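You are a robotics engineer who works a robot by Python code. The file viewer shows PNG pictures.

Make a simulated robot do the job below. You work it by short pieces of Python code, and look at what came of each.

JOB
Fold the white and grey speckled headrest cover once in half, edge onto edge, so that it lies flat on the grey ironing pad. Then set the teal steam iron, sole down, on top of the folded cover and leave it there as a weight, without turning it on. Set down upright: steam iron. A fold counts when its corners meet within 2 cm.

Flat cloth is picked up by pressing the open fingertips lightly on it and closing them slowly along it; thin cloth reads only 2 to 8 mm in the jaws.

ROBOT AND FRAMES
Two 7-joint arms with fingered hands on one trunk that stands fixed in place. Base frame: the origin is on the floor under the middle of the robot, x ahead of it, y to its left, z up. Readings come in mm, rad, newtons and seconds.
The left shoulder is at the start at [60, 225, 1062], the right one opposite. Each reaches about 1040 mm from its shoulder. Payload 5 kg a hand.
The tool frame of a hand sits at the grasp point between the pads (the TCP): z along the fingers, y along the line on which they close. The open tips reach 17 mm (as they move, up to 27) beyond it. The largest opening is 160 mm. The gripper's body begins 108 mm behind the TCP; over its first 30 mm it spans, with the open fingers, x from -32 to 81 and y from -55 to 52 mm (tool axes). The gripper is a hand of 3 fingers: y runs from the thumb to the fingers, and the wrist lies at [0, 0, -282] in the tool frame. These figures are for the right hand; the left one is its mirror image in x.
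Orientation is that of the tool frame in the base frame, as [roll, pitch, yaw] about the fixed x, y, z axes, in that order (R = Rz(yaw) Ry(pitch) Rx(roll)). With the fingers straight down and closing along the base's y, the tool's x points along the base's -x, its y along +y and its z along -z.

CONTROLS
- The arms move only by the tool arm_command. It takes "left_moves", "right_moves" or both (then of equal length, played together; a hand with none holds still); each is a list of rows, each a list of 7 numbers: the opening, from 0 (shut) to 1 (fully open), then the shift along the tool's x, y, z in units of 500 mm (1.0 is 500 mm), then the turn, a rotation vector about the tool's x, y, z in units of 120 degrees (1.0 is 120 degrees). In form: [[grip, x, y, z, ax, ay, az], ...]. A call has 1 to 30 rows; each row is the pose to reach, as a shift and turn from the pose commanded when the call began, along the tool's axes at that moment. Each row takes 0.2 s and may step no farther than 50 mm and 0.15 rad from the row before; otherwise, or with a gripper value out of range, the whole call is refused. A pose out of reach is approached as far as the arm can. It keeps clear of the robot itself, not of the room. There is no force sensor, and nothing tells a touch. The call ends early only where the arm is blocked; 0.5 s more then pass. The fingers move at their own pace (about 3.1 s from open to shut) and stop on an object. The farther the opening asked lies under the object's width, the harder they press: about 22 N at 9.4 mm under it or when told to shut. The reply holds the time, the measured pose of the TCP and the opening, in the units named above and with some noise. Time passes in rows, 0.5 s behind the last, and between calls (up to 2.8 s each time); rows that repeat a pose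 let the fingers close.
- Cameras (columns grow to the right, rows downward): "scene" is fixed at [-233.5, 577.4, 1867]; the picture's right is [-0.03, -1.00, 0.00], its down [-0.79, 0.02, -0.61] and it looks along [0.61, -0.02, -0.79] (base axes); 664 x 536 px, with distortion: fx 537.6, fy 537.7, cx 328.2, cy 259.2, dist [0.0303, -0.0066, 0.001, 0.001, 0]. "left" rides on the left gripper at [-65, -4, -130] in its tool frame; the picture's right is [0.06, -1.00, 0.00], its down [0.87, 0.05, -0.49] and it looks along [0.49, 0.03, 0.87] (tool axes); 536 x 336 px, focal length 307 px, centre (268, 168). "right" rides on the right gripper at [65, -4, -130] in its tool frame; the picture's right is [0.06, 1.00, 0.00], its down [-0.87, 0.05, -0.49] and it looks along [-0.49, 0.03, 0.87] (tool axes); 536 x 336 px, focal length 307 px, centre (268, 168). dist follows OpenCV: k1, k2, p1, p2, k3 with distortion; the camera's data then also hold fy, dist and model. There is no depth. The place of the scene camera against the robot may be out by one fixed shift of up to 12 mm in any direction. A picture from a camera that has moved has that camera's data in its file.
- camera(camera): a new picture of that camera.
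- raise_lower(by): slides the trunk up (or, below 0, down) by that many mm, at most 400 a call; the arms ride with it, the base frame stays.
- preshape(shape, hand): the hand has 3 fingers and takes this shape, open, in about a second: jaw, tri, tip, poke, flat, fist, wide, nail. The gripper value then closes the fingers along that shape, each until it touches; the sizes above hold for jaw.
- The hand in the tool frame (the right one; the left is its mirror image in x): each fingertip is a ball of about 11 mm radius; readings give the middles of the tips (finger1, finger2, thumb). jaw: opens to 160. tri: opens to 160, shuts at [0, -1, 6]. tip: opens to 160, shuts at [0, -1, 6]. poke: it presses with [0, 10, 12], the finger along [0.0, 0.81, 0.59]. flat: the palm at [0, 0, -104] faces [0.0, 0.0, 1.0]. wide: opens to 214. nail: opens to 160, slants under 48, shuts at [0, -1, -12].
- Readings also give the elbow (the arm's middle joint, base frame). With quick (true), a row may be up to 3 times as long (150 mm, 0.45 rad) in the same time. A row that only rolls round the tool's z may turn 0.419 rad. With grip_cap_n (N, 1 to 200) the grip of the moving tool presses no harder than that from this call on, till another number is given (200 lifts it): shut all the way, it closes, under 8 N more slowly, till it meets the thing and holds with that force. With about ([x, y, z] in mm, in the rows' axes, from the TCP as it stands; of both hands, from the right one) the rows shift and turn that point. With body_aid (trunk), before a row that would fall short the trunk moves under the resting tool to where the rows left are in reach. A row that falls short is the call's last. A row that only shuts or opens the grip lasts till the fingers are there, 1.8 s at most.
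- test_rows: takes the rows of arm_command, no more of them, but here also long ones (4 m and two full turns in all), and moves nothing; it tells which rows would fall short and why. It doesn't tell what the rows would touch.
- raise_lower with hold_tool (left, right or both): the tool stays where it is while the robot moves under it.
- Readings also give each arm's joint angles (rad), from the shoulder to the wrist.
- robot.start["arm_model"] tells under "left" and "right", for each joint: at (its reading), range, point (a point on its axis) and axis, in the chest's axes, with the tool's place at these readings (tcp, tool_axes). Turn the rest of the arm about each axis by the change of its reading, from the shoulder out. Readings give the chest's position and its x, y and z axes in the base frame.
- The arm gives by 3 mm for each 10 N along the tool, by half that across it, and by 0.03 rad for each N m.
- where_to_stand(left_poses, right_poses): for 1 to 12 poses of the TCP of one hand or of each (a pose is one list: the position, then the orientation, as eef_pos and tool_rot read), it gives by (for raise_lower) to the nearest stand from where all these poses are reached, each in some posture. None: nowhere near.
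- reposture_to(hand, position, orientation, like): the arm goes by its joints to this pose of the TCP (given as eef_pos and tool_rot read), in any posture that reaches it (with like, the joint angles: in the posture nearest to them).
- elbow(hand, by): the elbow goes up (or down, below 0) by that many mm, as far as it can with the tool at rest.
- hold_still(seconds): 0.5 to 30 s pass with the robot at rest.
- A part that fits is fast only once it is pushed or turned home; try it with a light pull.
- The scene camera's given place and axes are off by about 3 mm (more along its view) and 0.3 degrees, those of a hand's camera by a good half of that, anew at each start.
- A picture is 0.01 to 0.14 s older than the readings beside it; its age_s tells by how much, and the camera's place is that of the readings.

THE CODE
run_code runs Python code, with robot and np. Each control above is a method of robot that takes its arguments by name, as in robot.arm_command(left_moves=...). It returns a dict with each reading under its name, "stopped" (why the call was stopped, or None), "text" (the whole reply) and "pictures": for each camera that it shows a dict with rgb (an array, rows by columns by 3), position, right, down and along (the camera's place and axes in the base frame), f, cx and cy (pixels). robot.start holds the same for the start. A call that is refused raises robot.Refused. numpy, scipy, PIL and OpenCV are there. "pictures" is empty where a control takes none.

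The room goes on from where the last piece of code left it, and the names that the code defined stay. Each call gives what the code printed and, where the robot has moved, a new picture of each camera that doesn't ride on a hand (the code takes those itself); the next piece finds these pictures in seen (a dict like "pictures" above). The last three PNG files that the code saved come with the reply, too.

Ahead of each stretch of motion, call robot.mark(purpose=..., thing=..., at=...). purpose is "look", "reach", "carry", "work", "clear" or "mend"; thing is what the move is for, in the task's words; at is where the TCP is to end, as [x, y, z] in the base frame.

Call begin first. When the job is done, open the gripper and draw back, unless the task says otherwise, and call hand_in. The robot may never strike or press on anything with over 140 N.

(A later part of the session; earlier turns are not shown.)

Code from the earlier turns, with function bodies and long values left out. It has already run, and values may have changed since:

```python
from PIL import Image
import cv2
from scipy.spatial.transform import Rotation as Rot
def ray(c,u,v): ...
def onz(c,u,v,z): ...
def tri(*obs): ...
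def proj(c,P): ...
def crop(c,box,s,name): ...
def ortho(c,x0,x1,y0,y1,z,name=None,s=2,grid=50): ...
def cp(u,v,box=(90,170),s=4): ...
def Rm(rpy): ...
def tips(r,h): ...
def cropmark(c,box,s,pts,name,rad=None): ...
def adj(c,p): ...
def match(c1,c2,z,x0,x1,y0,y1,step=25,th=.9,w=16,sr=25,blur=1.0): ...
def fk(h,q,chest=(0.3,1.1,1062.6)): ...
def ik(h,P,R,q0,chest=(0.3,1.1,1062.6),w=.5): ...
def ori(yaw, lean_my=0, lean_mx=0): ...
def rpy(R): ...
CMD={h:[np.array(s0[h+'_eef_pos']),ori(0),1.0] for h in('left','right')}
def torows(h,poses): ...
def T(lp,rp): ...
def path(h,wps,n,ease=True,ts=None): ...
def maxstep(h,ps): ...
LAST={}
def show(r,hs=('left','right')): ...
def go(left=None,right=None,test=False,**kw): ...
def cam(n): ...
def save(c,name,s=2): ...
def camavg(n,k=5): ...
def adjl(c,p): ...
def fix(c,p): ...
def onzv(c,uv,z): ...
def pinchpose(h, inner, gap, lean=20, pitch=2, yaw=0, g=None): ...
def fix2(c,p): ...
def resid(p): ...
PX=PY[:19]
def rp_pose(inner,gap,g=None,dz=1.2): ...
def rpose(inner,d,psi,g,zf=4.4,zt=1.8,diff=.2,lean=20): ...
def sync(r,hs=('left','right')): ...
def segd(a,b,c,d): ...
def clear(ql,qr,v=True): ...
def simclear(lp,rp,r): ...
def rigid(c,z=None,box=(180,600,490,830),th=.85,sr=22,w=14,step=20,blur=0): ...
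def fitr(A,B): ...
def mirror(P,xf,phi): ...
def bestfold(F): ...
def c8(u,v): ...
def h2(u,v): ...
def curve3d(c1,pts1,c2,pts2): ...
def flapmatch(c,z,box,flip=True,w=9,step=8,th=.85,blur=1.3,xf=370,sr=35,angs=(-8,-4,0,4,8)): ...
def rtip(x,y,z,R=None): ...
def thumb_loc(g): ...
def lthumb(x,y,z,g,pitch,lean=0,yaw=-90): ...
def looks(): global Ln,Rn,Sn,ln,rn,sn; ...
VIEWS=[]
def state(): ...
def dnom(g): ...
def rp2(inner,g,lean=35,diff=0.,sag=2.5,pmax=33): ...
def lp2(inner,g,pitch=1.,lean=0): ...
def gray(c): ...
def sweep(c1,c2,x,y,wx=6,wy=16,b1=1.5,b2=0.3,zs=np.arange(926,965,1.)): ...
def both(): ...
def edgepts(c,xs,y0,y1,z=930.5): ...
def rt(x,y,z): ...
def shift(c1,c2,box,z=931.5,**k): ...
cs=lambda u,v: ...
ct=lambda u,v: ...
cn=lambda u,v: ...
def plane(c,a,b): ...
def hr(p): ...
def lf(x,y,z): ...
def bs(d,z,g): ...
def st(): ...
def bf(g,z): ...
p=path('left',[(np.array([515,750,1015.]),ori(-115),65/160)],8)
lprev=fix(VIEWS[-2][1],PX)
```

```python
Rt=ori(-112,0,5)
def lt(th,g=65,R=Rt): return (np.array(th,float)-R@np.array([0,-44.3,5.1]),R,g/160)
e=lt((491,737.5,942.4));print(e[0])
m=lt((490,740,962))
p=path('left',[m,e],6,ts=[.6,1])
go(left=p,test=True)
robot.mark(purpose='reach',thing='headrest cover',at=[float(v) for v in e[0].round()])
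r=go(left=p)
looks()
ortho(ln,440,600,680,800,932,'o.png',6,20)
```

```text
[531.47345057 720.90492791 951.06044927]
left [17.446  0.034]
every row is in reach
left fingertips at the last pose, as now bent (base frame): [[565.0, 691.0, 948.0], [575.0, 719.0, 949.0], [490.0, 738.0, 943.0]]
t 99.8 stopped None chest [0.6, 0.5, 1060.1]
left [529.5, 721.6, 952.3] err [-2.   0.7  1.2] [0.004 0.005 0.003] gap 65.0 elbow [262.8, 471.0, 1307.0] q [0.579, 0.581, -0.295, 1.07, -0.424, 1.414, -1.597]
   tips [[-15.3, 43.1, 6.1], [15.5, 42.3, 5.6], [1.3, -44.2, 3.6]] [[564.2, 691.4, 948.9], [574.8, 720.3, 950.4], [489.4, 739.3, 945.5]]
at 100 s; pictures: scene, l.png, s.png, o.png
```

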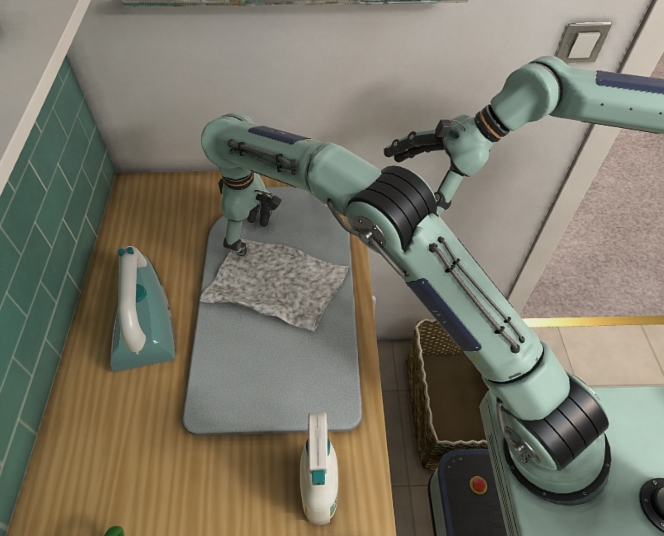

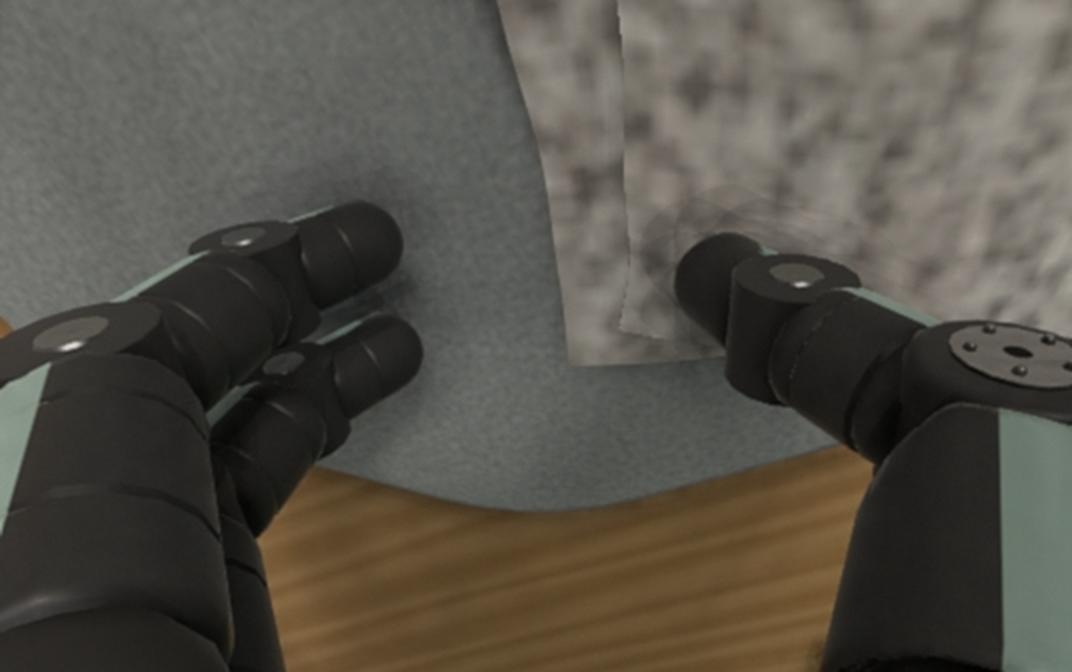

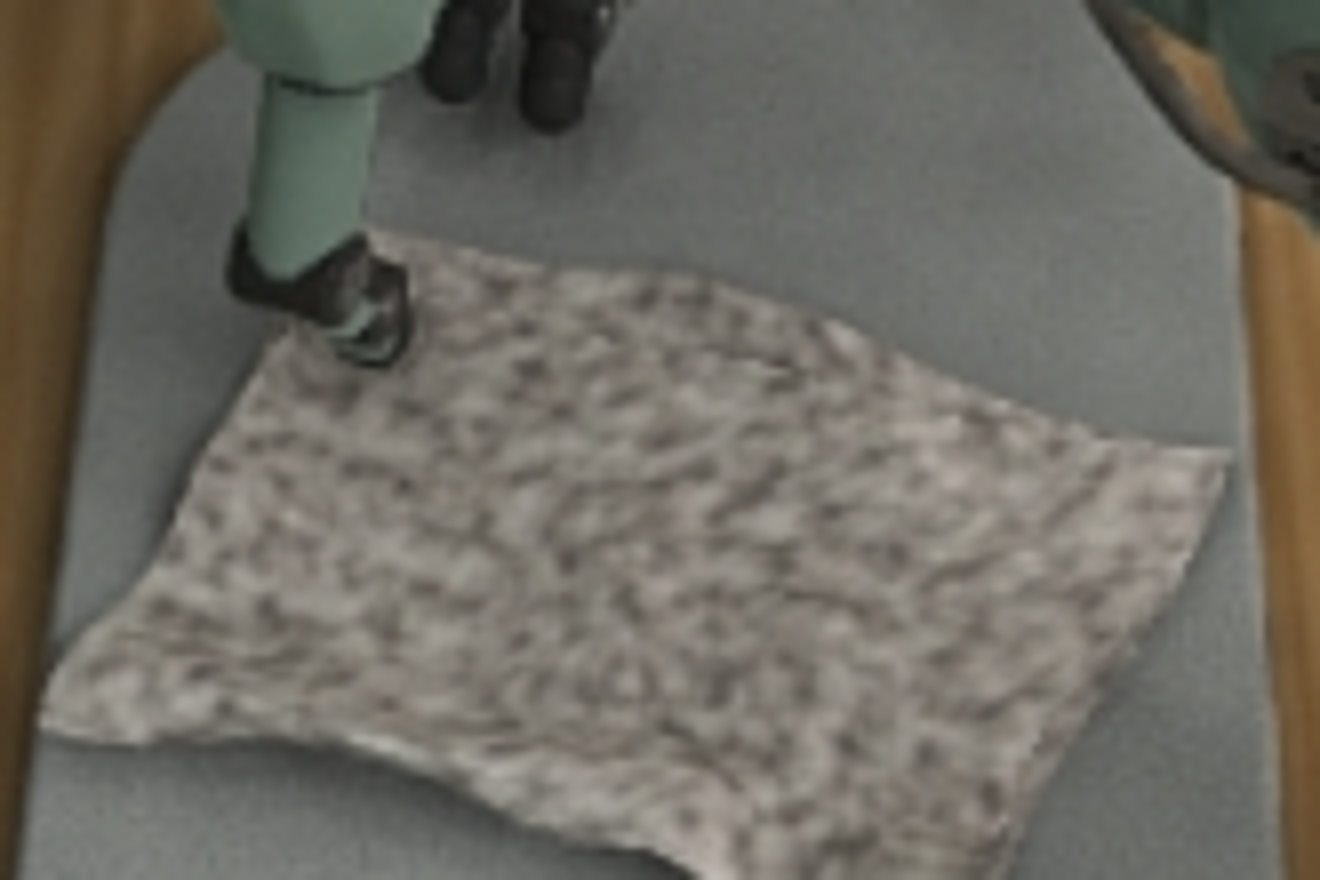

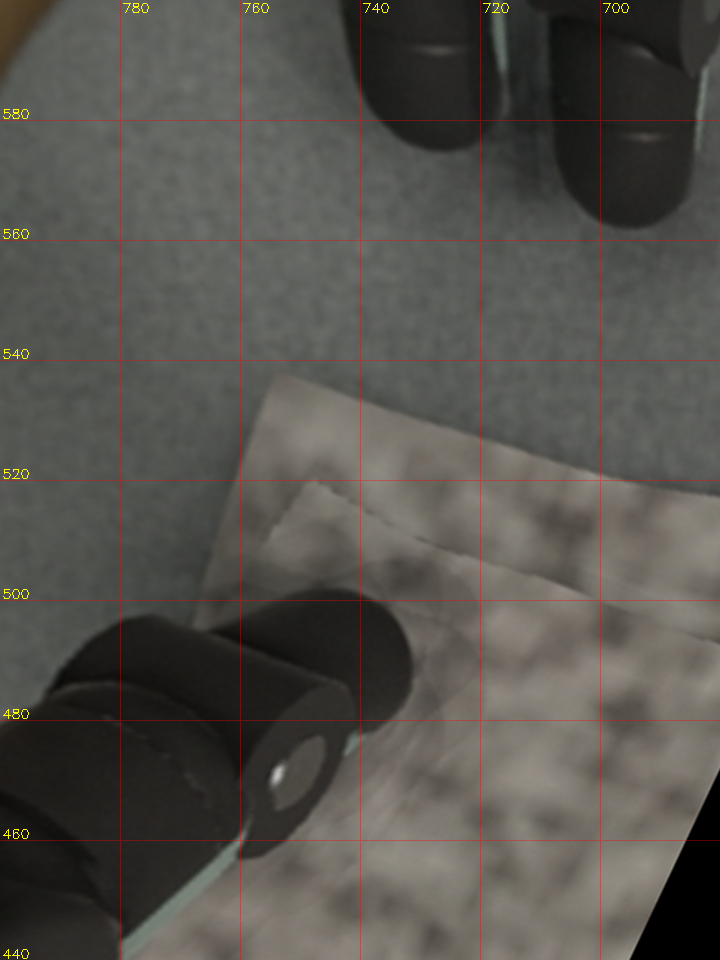

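```python
e=lt((491+16,737.5+5,942.9))
robot.mark(purpose='work',thing='headrest cover',at=[float(v) for v in e[0].round()])
r=go(left=path('left',[e],6,ease=False))
looks()
ortho(ln,440,600,680,800,932,'o.png',6,20)
```

```text
t 101.5 stopped None chest [0.6, 0.6, 1059.9]
left [546.2, 726.3, 952.5] err [-1.3  0.4  0.9] [0.003 0.004 0.005] gap 64.5 elbow [275.0, 475.3, 1289.3] q [0.579, 0.632, -0.295, 0.979, -0.438, 1.471, -1.611]
   tips [[-15.3, 43.1, 6.1], [15.5, 42.3, 5.6], [0.4, -44.5, 4.9]] [[581.0, 696.2, 949.2], [591.5, 725.1, 950.7], [505.6, 743.2, 944.2]]
at 102 s; pictures: scene, l.png, s.png, o.png
```

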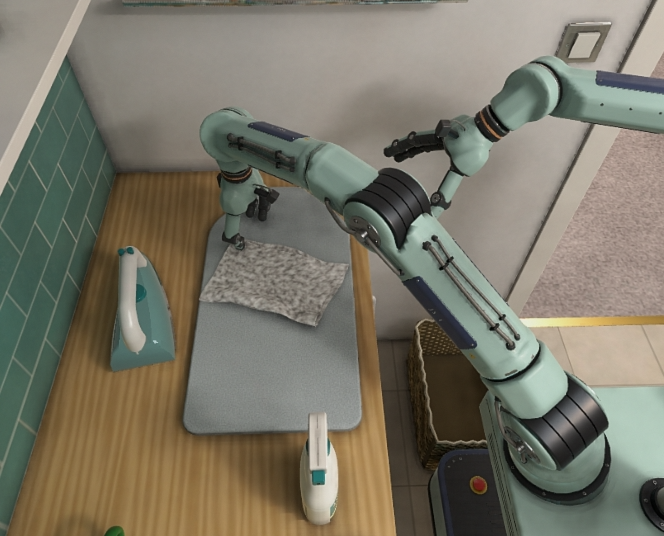

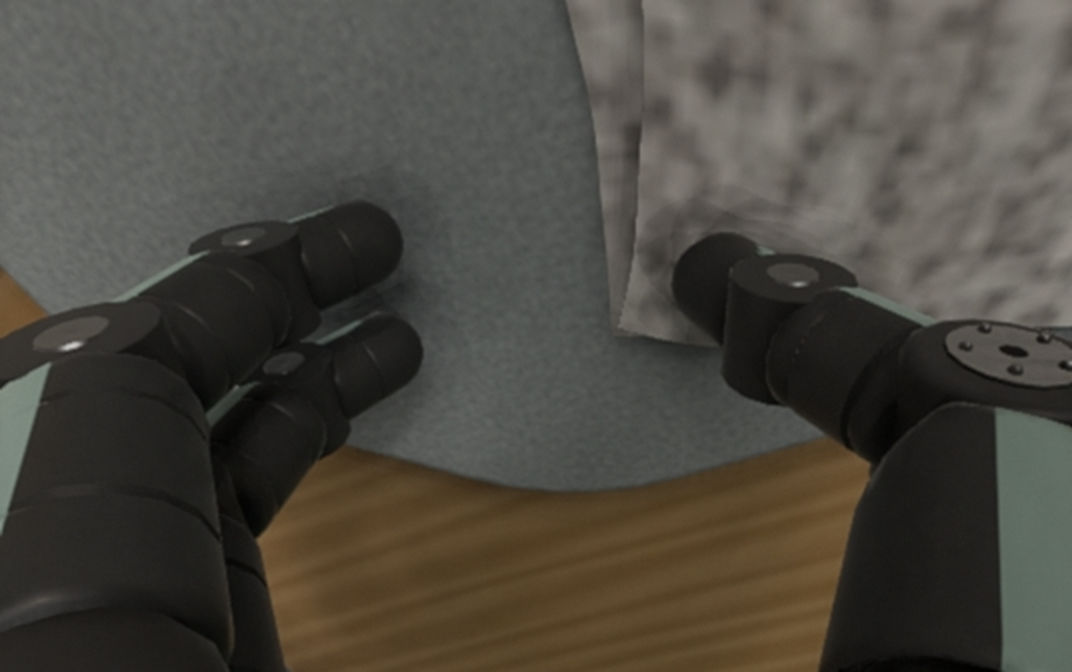

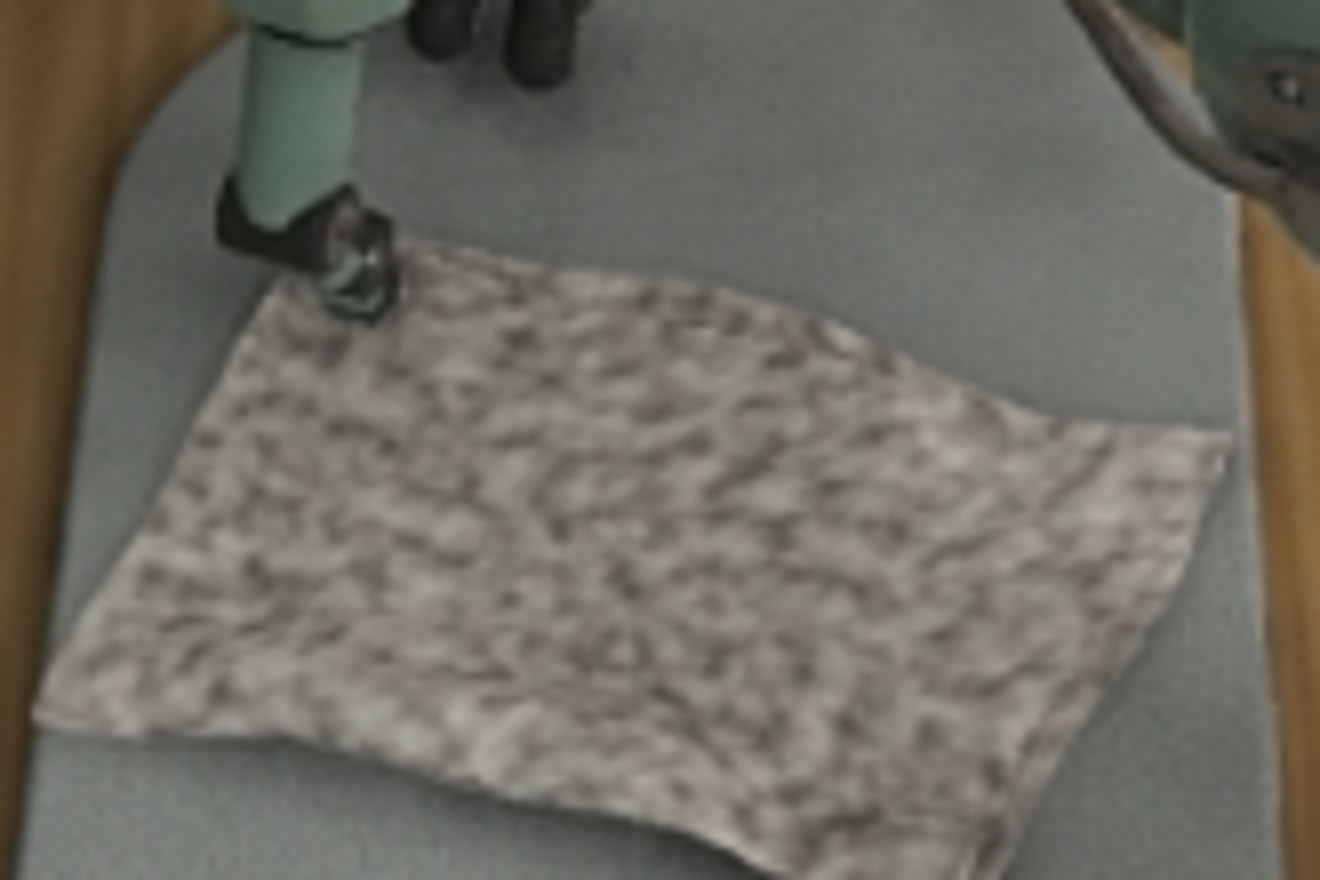

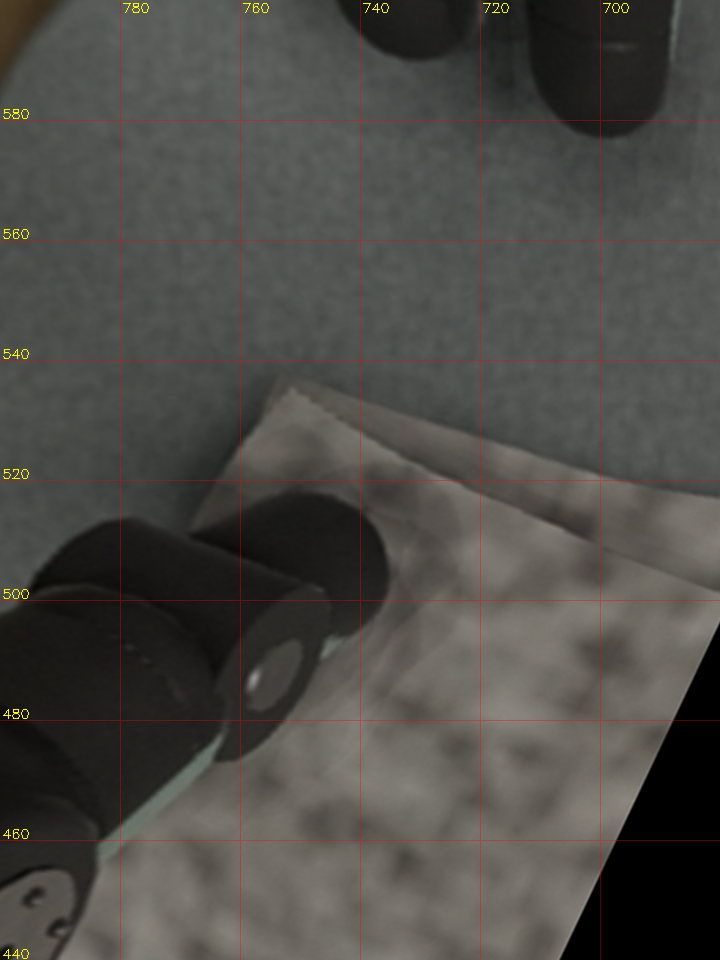

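```python
crop(Rn,(100,0,320,110),5,'c.png')
ortho(rn,340,540,480,640,931,'o.png',4,20)
ortho(sn,260,580,470,850,935,'o2.png',3,20)
```

```text
at 102 s; pictures: c.png, o.png, o2.png
```

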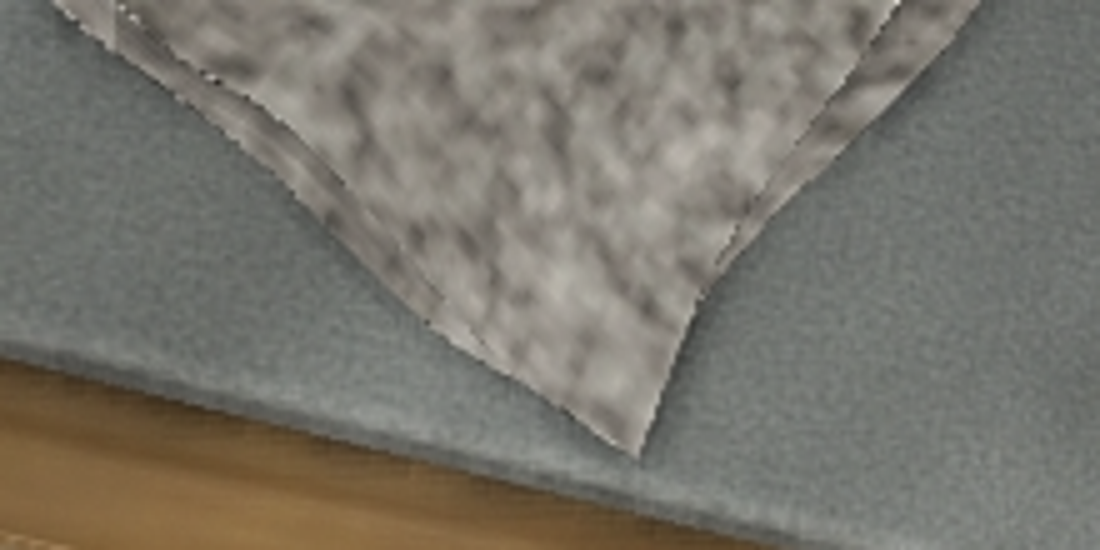

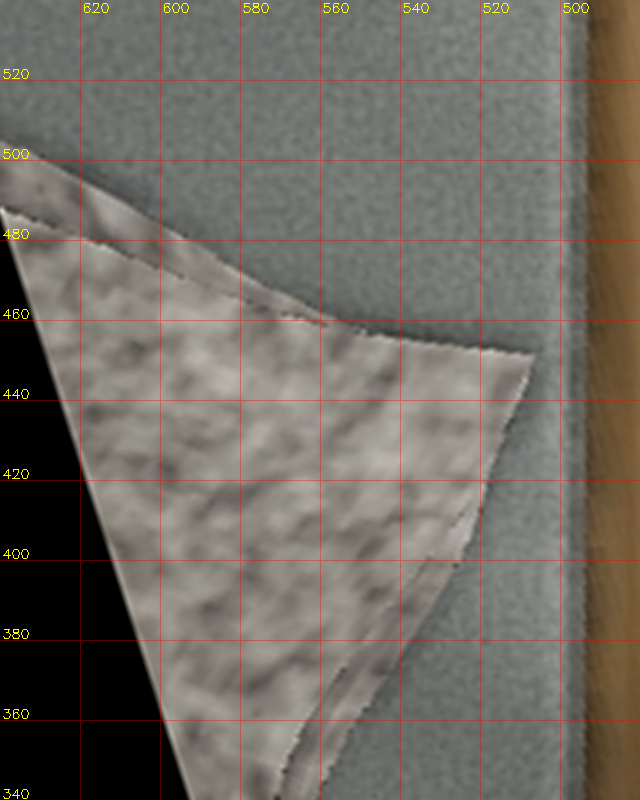

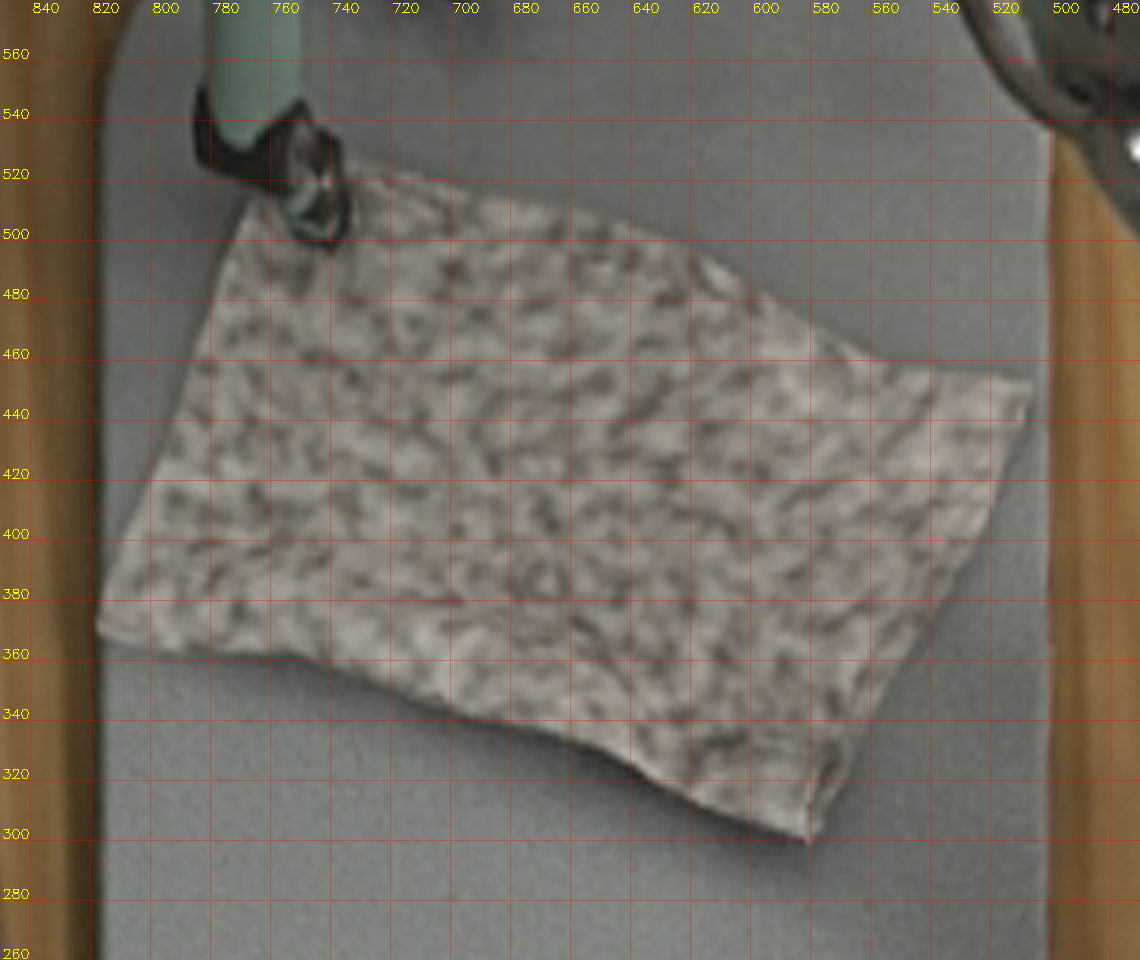

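```python
P0=CMD['left'][0].copy()
p=[(P0+np.array([0,0,4]),Rt,65/160),(P0+np.array([0,0,13]),Rt,65/160),(P0+np.array([-3,2,30]),ori(-113,0,5),65/160),(P0+np.array([-10,8,55]),ori(-116,0,5),65/160)]
robot.mark(purpose='clear',thing='headrest cover',at=[float(v) for v in p[-1][0].round()])
r=go(left=p)
looks()
ortho(ln,440,600,680,800,932,'o.png',6,20)
ortho(rn,340,540,480,640,931,'o2.png',4,20)
```

```text
t 103.0 stopped None chest [1.0, 0.9, 1059.9]
left [535.1, 735.2, 1008.7] err [-2.4  1.3  2.1] [ 0.003 -0.003 -0.001] gap 65.0 elbow [266.9, 474.9, 1298.6] q [0.588, 0.602, -0.291, 0.871, -0.503, 1.637, -1.765]
   tips [[-15.3, 43.1, 6.1], [15.5, 42.3, 5.6], [-0.2, -44.9, 4.4]] [[567.5, 702.5, 1005.4], [580.2, 730.6, 1007.1], [495.2, 754.7, 1000.7]]
at 103 s; pictures: scene, s.png, o.png, o2.png
```

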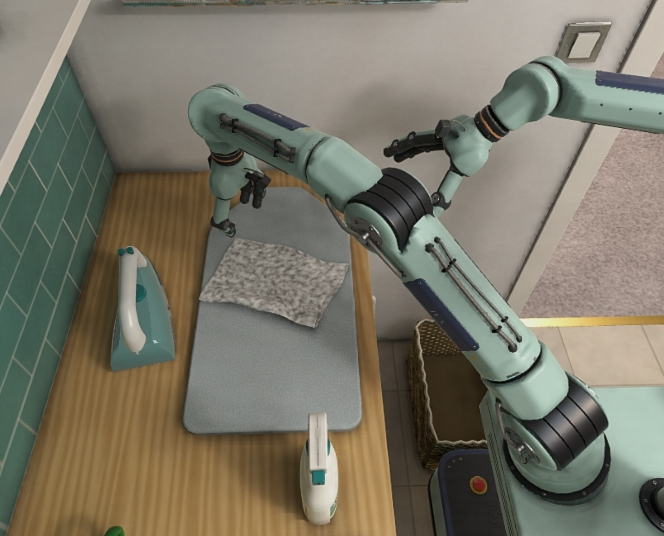

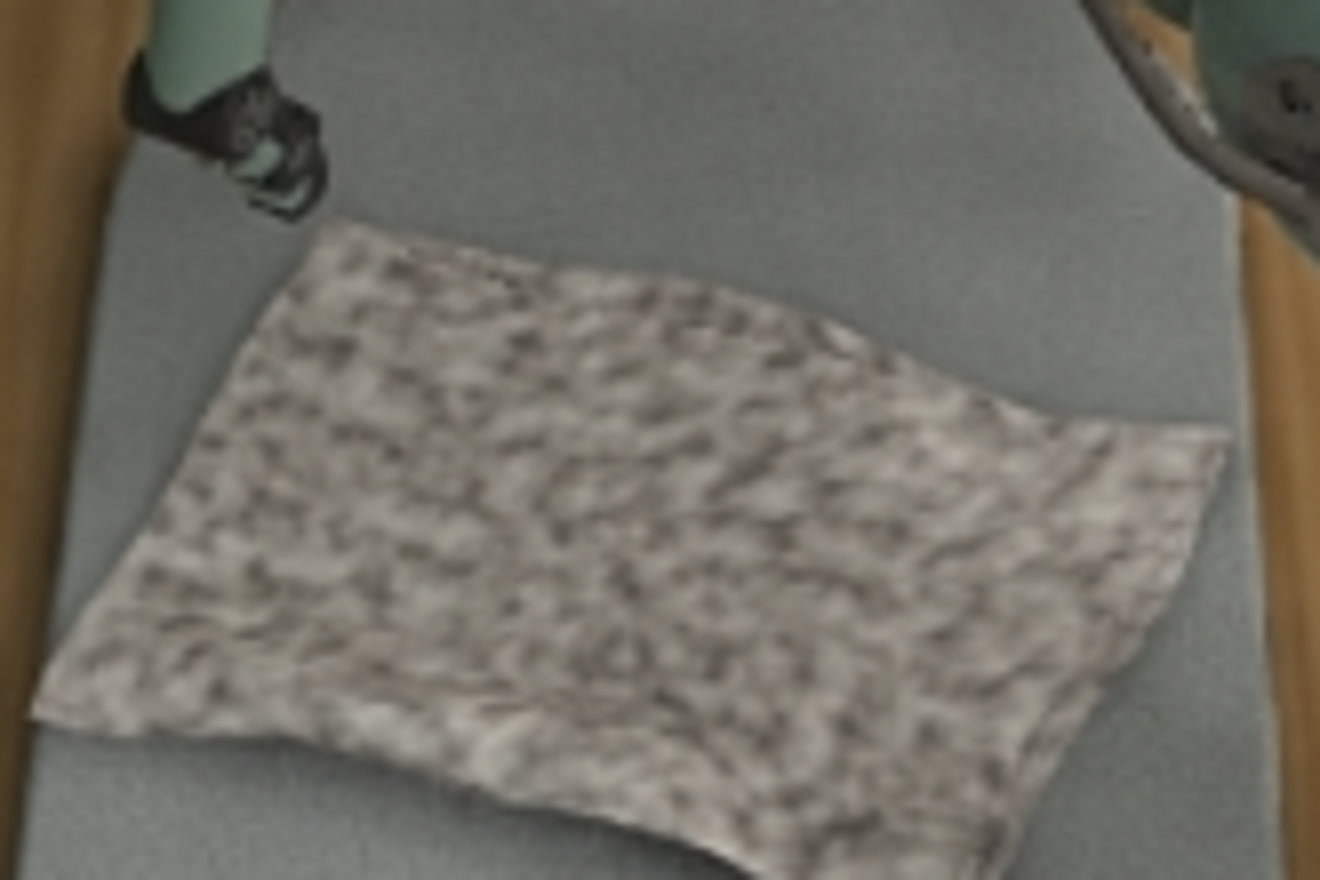

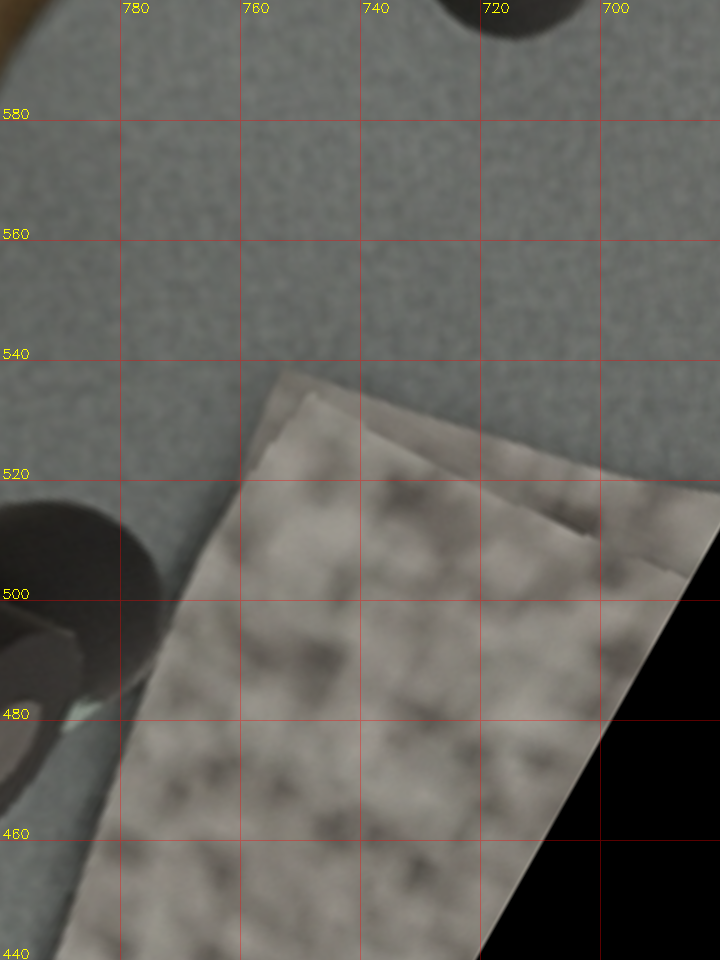

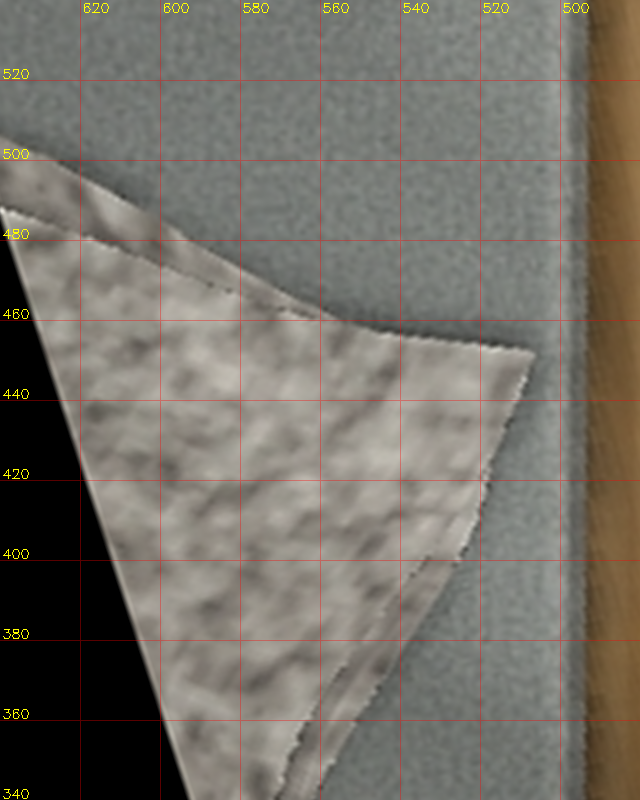

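```python
hd=10.5
ax=np.array([np.cos(np.radians(hd)),np.sin(np.radians(hd)),0])
def rg(lean,yaw=hd-180): return Rot.from_rotvec(ax*np.radians(lean)).as_matrix()@ori(yaw)
Rg=rg(20);print(Rg.round(3))
HA=np.array([340,924.7,1039.])
Pg=HA+9*Rg[:,2];Ppre=Pg-72*Rg[:,2];print(Pg,Ppre)
p1=path('left',[(np.array([450,800,1085.]),Rot.from_rotvec(ax*np.radians(10)).as_matrix()@ori(-140,0,2),65/160),(Ppre,Rg,65/160)],11)
go(left=p1,test=True)
Rz=Rot.from_euler('z',61.5,degrees=True).as_matrix()
Pp=np.array([424,647.7,Pg[2]+15])
full=p1+[(Pg,Rg,65/160),(Pg+[0,0,45],Rg,0),(Pp+[0,0,35],Rz@Rg,0),(Pp,Rz@Rg,0)]
print(robot.test_rows(left_moves=torows('left',full))['text'])
print([ (j['range']) for j in robot.start['arm_model']['left']['joints']] if 'joints' in robot.start['arm_model']['left'] else robot.start['arm_model']['left'])
```

```text
[[ 0.983  0.171 -0.062]
 [ 0.182 -0.924  0.336]
 [ 0.    -0.342 -0.94 ]]
[ 339.43904602  927.72663686 1030.54276641] [ 343.92667789  903.51354198 1098.20063511]
left [29.664  0.113]
every row is in reach
left fingertips at the last pose, as now bent (base frame): [[335.0, 863.0, 1079.0], [364.0, 869.0, 1079.0], [335.0, 947.0, 1110.0]]
every row is in reach
left fingertips at the last pose, as now bent (base frame): [[455.0, 622.0, 1025.0], [463.0, 651.0, 1026.0], [381.0, 661.0, 1057.0]]
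{'at': [0.4187, -0.18047, 0.15184, 1.56312, -0.99187, 2.0354, 0.57927], 'range': [[-2.25147, 2.25147], [-1.46608, 2.05949], [-2.56563, 2.56563], [0.03491, 2.56563], [-2.86234, 2.86234], [-2.86234, 2.86234], [-3.00197, 3.00197]], 'point': [[60.0, 166.1, -160.3], [59.9, 224.7, 0.1], [40.2, 257.0, 114.5], [31.0, 344.3, 384.4], [131.6, 389.1, 431.0], [359.5, 462.3, 451.7], [359.5, 462.3, 381.7]], 'axis': [[0.0, 0.3428, 0.9394], [-0.4066, 0.8583, -0.3132], [0.1641, -0.2686, -0.9492], [-0.266, 0.9145, -0.3048], [-0.9486, -0.3046, -0.0858], [-0.7247, 0.474, 0.5002], [0.0, -0.0001, 1.0]], 'slides': [False, False, False, False, False, False, False], 'tcp': [359.5, 462.3, 169.9], 'tool_axes': [[-1.0, 0.0, 0.0], [0.0, 1.0, 0.0001], [0.0, 0.0001, -1.0]]}
at 103 s; pictures: scene
```

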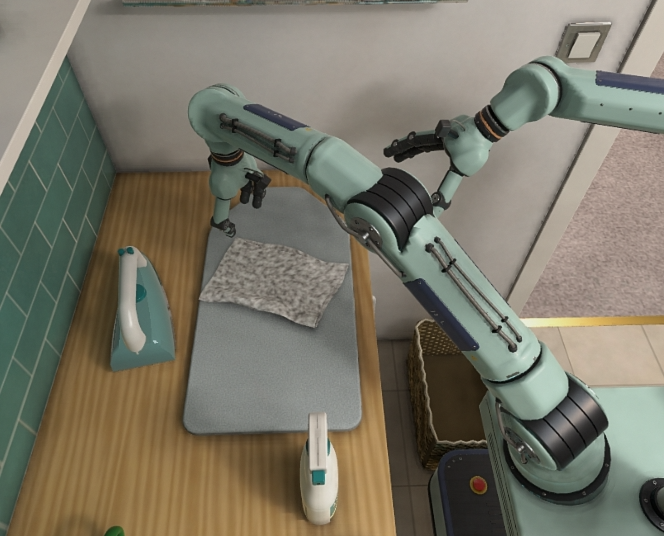

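```python
q=np.array(LAST['r']['left_joint angles']);qr=np.array([-0.576, 0.946, 0.592, 1.147, -0.597, 1.023, 0.604])
for P,R,g in full:
    q,e=ik('left',P,R,q)
    T=P+np.array([[-15,43,6],[15,43,6],[0,-44,5]])@R.T
    print(P.round(),q.round(2),round(e,1),clear(q,qr)[0][0],T.round().tolist())
```

```text
[ 526.  742. 1021.] [ 0.59  0.59 -0.3   0.87 -0.54  1.66 -1.83] 0.0 344 [[556.0, 708.0, 1017.0], [571.0, 734.0, 1018.0], [488.0, 763.0, 1014.0]]
[ 511.  752. 1039.] [ 0.59  0.57 -0.3   0.85 -0.58  1.69 -1.93] 0.0 346 [[539.0, 716.0, 1033.0], [555.0, 741.0, 1035.0], [475.0, 776.0, 1033.0]]
[ 494.  765. 1057.] [ 0.6   0.54 -0.31  0.83 -0.63  1.72 -2.04] 0.0 350 [[518.0, 727.0, 1049.0], [537.0, 751.0, 1052.0], [459.0, 792.0, 1053.0]]
[ 474.  780. 1074.] [ 0.61  0.52 -0.31  0.83 -0.67  1.73 -2.16] 0.0 355 [[495.0, 741.0, 1063.0], [516.0, 762.0, 1066.0], [442.0, 811.0, 1072.0]]
[ 453.  797. 1084.] [ 0.63  0.49 -0.31  0.85 -0.69  1.7  -2.26] 0.0 362 [[470.0, 756.0, 1071.0], [493.0, 776.0, 1075.0], [425.0, 831.0, 1085.0]]
[ 432.  816. 1089.] [ 0.66  0.48 -0.31  0.85 -0.71  1.68 -2.39] 0.0 369 [[444.0, 774.0, 1074.0], [468.0, 791.0, 1077.0], [407.0, 852.0, 1092.0]]
[ 410.  836. 1093.] [ 0.69  0.47 -0.31  0.85 -0.73  1.66 -2.51] 0.0 376 [[418.0, 793.0, 1076.0], [444.0, 808.0, 1079.0], [389.0, 874.0, 1097.0]]
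[ 390.  855. 1095.] [ 0.73  0.46 -0.3   0.85 -0.73  1.63 -2.62] 0.0 383 [[393.0, 813.0, 1078.0], [420.0, 825.0, 1079.0], [373.0, 895.0, 1102.0]]
[ 372.  874. 1097.] [ 0.77  0.46 -0.29  0.85 -0.73  1.59 -2.72] 0.0 389 [[371.0, 832.0, 1078.0], [399.0, 841.0, 1079.0], [358.0, 915.0, 1105.0]]
[ 356.  890. 1098.] [ 0.8   0.46 -0.29  0.84 -0.73  1.56 -2.8 ] 0.0 395 [[351.0, 849.0, 1078.0], [381.0, 856.0, 1079.0], [346.0, 932.0, 1107.0]]
[ 344.  904. 1098.] [ 0.83  0.46 -0.28  0.84 -0.72  1.53 -2.87] 0.0 400 [[336.0, 863.0, 1078.0], [366.0, 869.0, 1078.0], [336.0, 946.0, 1109.0]]
[ 339.  928. 1031.] [ 0.9   0.52 -0.25  0.89 -0.65  1.36 -2.81] 0.0 409 [[332.0, 887.0, 1010.0], [361.0, 893.0, 1010.0], [332.0, 970.0, 1041.0]]
[ 339.  928. 1076.] [ 0.89  0.53 -0.27  0.76 -0.68  1.52 -2.91] 0.0 408 [[332.0, 887.0, 1055.0], [361.0, 893.0, 1055.0], [332.0, 970.0, 1086.0]]
[ 424.  648. 1081.] [ 0.29  0.37 -0.37  1.22 -1.05  1.93 -1.52] 0.0 312 [[456.0, 622.0, 1060.0], [465.0, 650.0, 1060.0], [383.0, 661.0, 1091.0]]
[ 424.  648. 1046.] [ 0.31  0.39 -0.36  1.29 -1.    1.81 -1.43] 0.0 312 [[456.0, 622.0, 1025.0], [465.0, 650.0, 1025.0], [383.0, 661.0, 1056.0]]
at 103 s; pictures: none, as the robot has not moved
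```

```python
robot.mark(purpose='reach',thing='steam iron',at=[float(v) for v in Pg.round()])
r=go(left=p1,grip_cap_n=200)
looks()
def dr(c,P,name,s=2):
    im=np.ascontiguousarray(np.array(Image.fromarray(c['rgb']).resize((c['rgb'].shape[1]*s,c['rgb'].shape[0]*s),Image.LANCZOS)))
    for u,v in proj(c,np.array(P,float)): cv2.circle(im,(int(round((u+.5)*s-.5)),int(round((v+.5)*s-.5))),3,(255,0,0),-1)
    Image.fromarray(im).save(name)
nx=np.array([-ax[1],ax[0],0])
H=[np.array([330,922.6,1040])+(np.array([70,14.4,-6]))*k+Rg[:,1]*s_ for k in(-.5,0,.5,1) for s_ in(-15,0,15)]
dr(ln,H+[(503,955,925),(353,925,994)],'l.png')
crop(Sn,(80,200,240,390),5,'s.png')
```

```text
t 105.6 stopped None chest [1.0, 0.9, 1059.9]
left [343.6, 904.3, 1100.8] err [-0.3  0.8  2.6] [ 0.001  0.002 -0.001] gap 65.0 elbow [196.4, 498.5, 1325.8] q [0.84, 0.468, -0.274, 0.805, -0.731, 1.557, -2.89]
   tips [[-15.3, 43.1, 6.1], [15.1, 43.2, 5.5], [-0.2, -44.9, 4.4]] [[335.5, 863.8, 1080.3], [365.4, 869.0, 1080.8], [335.5, 947.2, 1112.1]]
at 106 s; pictures: scene, r.png, l.png, s.png
```

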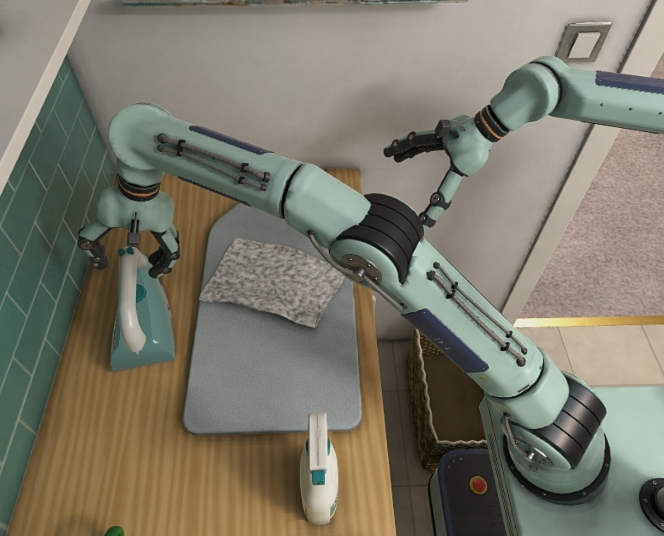

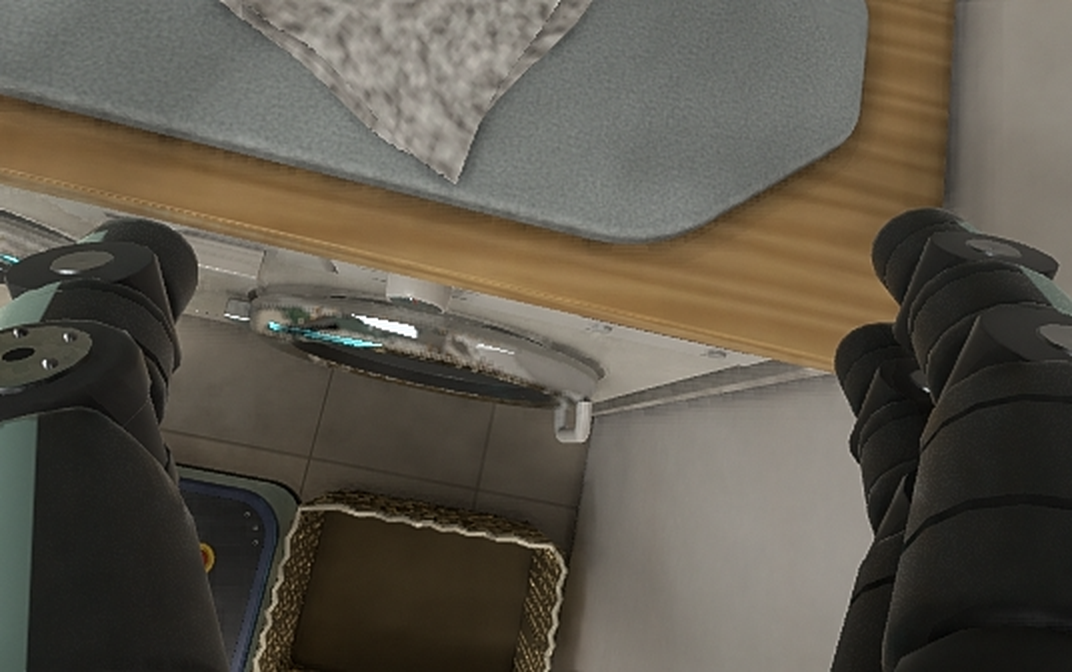

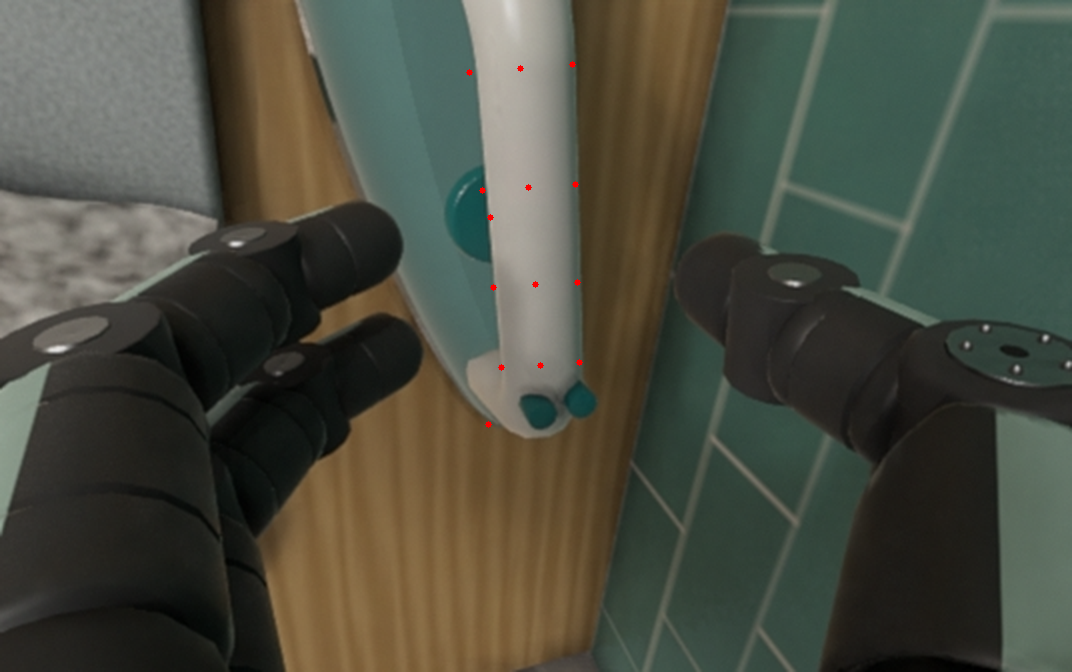

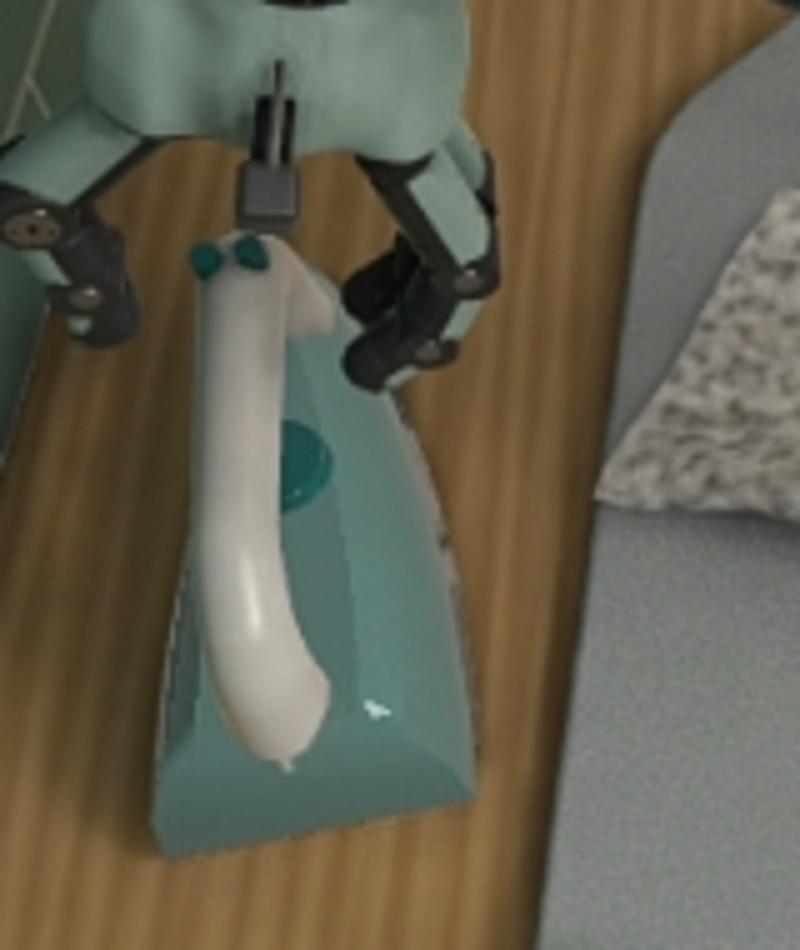

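```python
Pg2=Pg+np.array([0,0.8,-1.5])
p=path('left',[(Pg2,Rg,56/160)],6)
p+=[(Pg2,Rg,0.)]
robot.mark(purpose='reach',thing='steam iron',at=[float(v) for v in Pg2.round()])
r=go(left=p,grip_cap_n=200)
looks()
dr(ln,H+[(503,955,925),(353,925,994)],'l.png')
crop(Sn,(80,200,240,390),5,'s.png')
```

```text
t 109.2 stopped None chest [-0.0, 1.2, 1060.3]
left [337.4, 932.0, 1026.3] err [-2.   3.5 -2.7] [0.001 0.003 0.001] gap 13.8 elbow [199.5, 515.3, 1298.6] q [0.906, 0.531, -0.25, 0.881, -0.651, 1.368, -2.813]
   tips [[-14.9, 15.7, 5.0], [14.9, 16.0, 5.5], [0.6, -13.8, 3.5]] [[325.1, 916.5, 1016.3], [354.4, 921.8, 1015.6], [335.4, 946.0, 1027.8]]
at 109 s; pictures: scene, r.png, l.png, s.png
```

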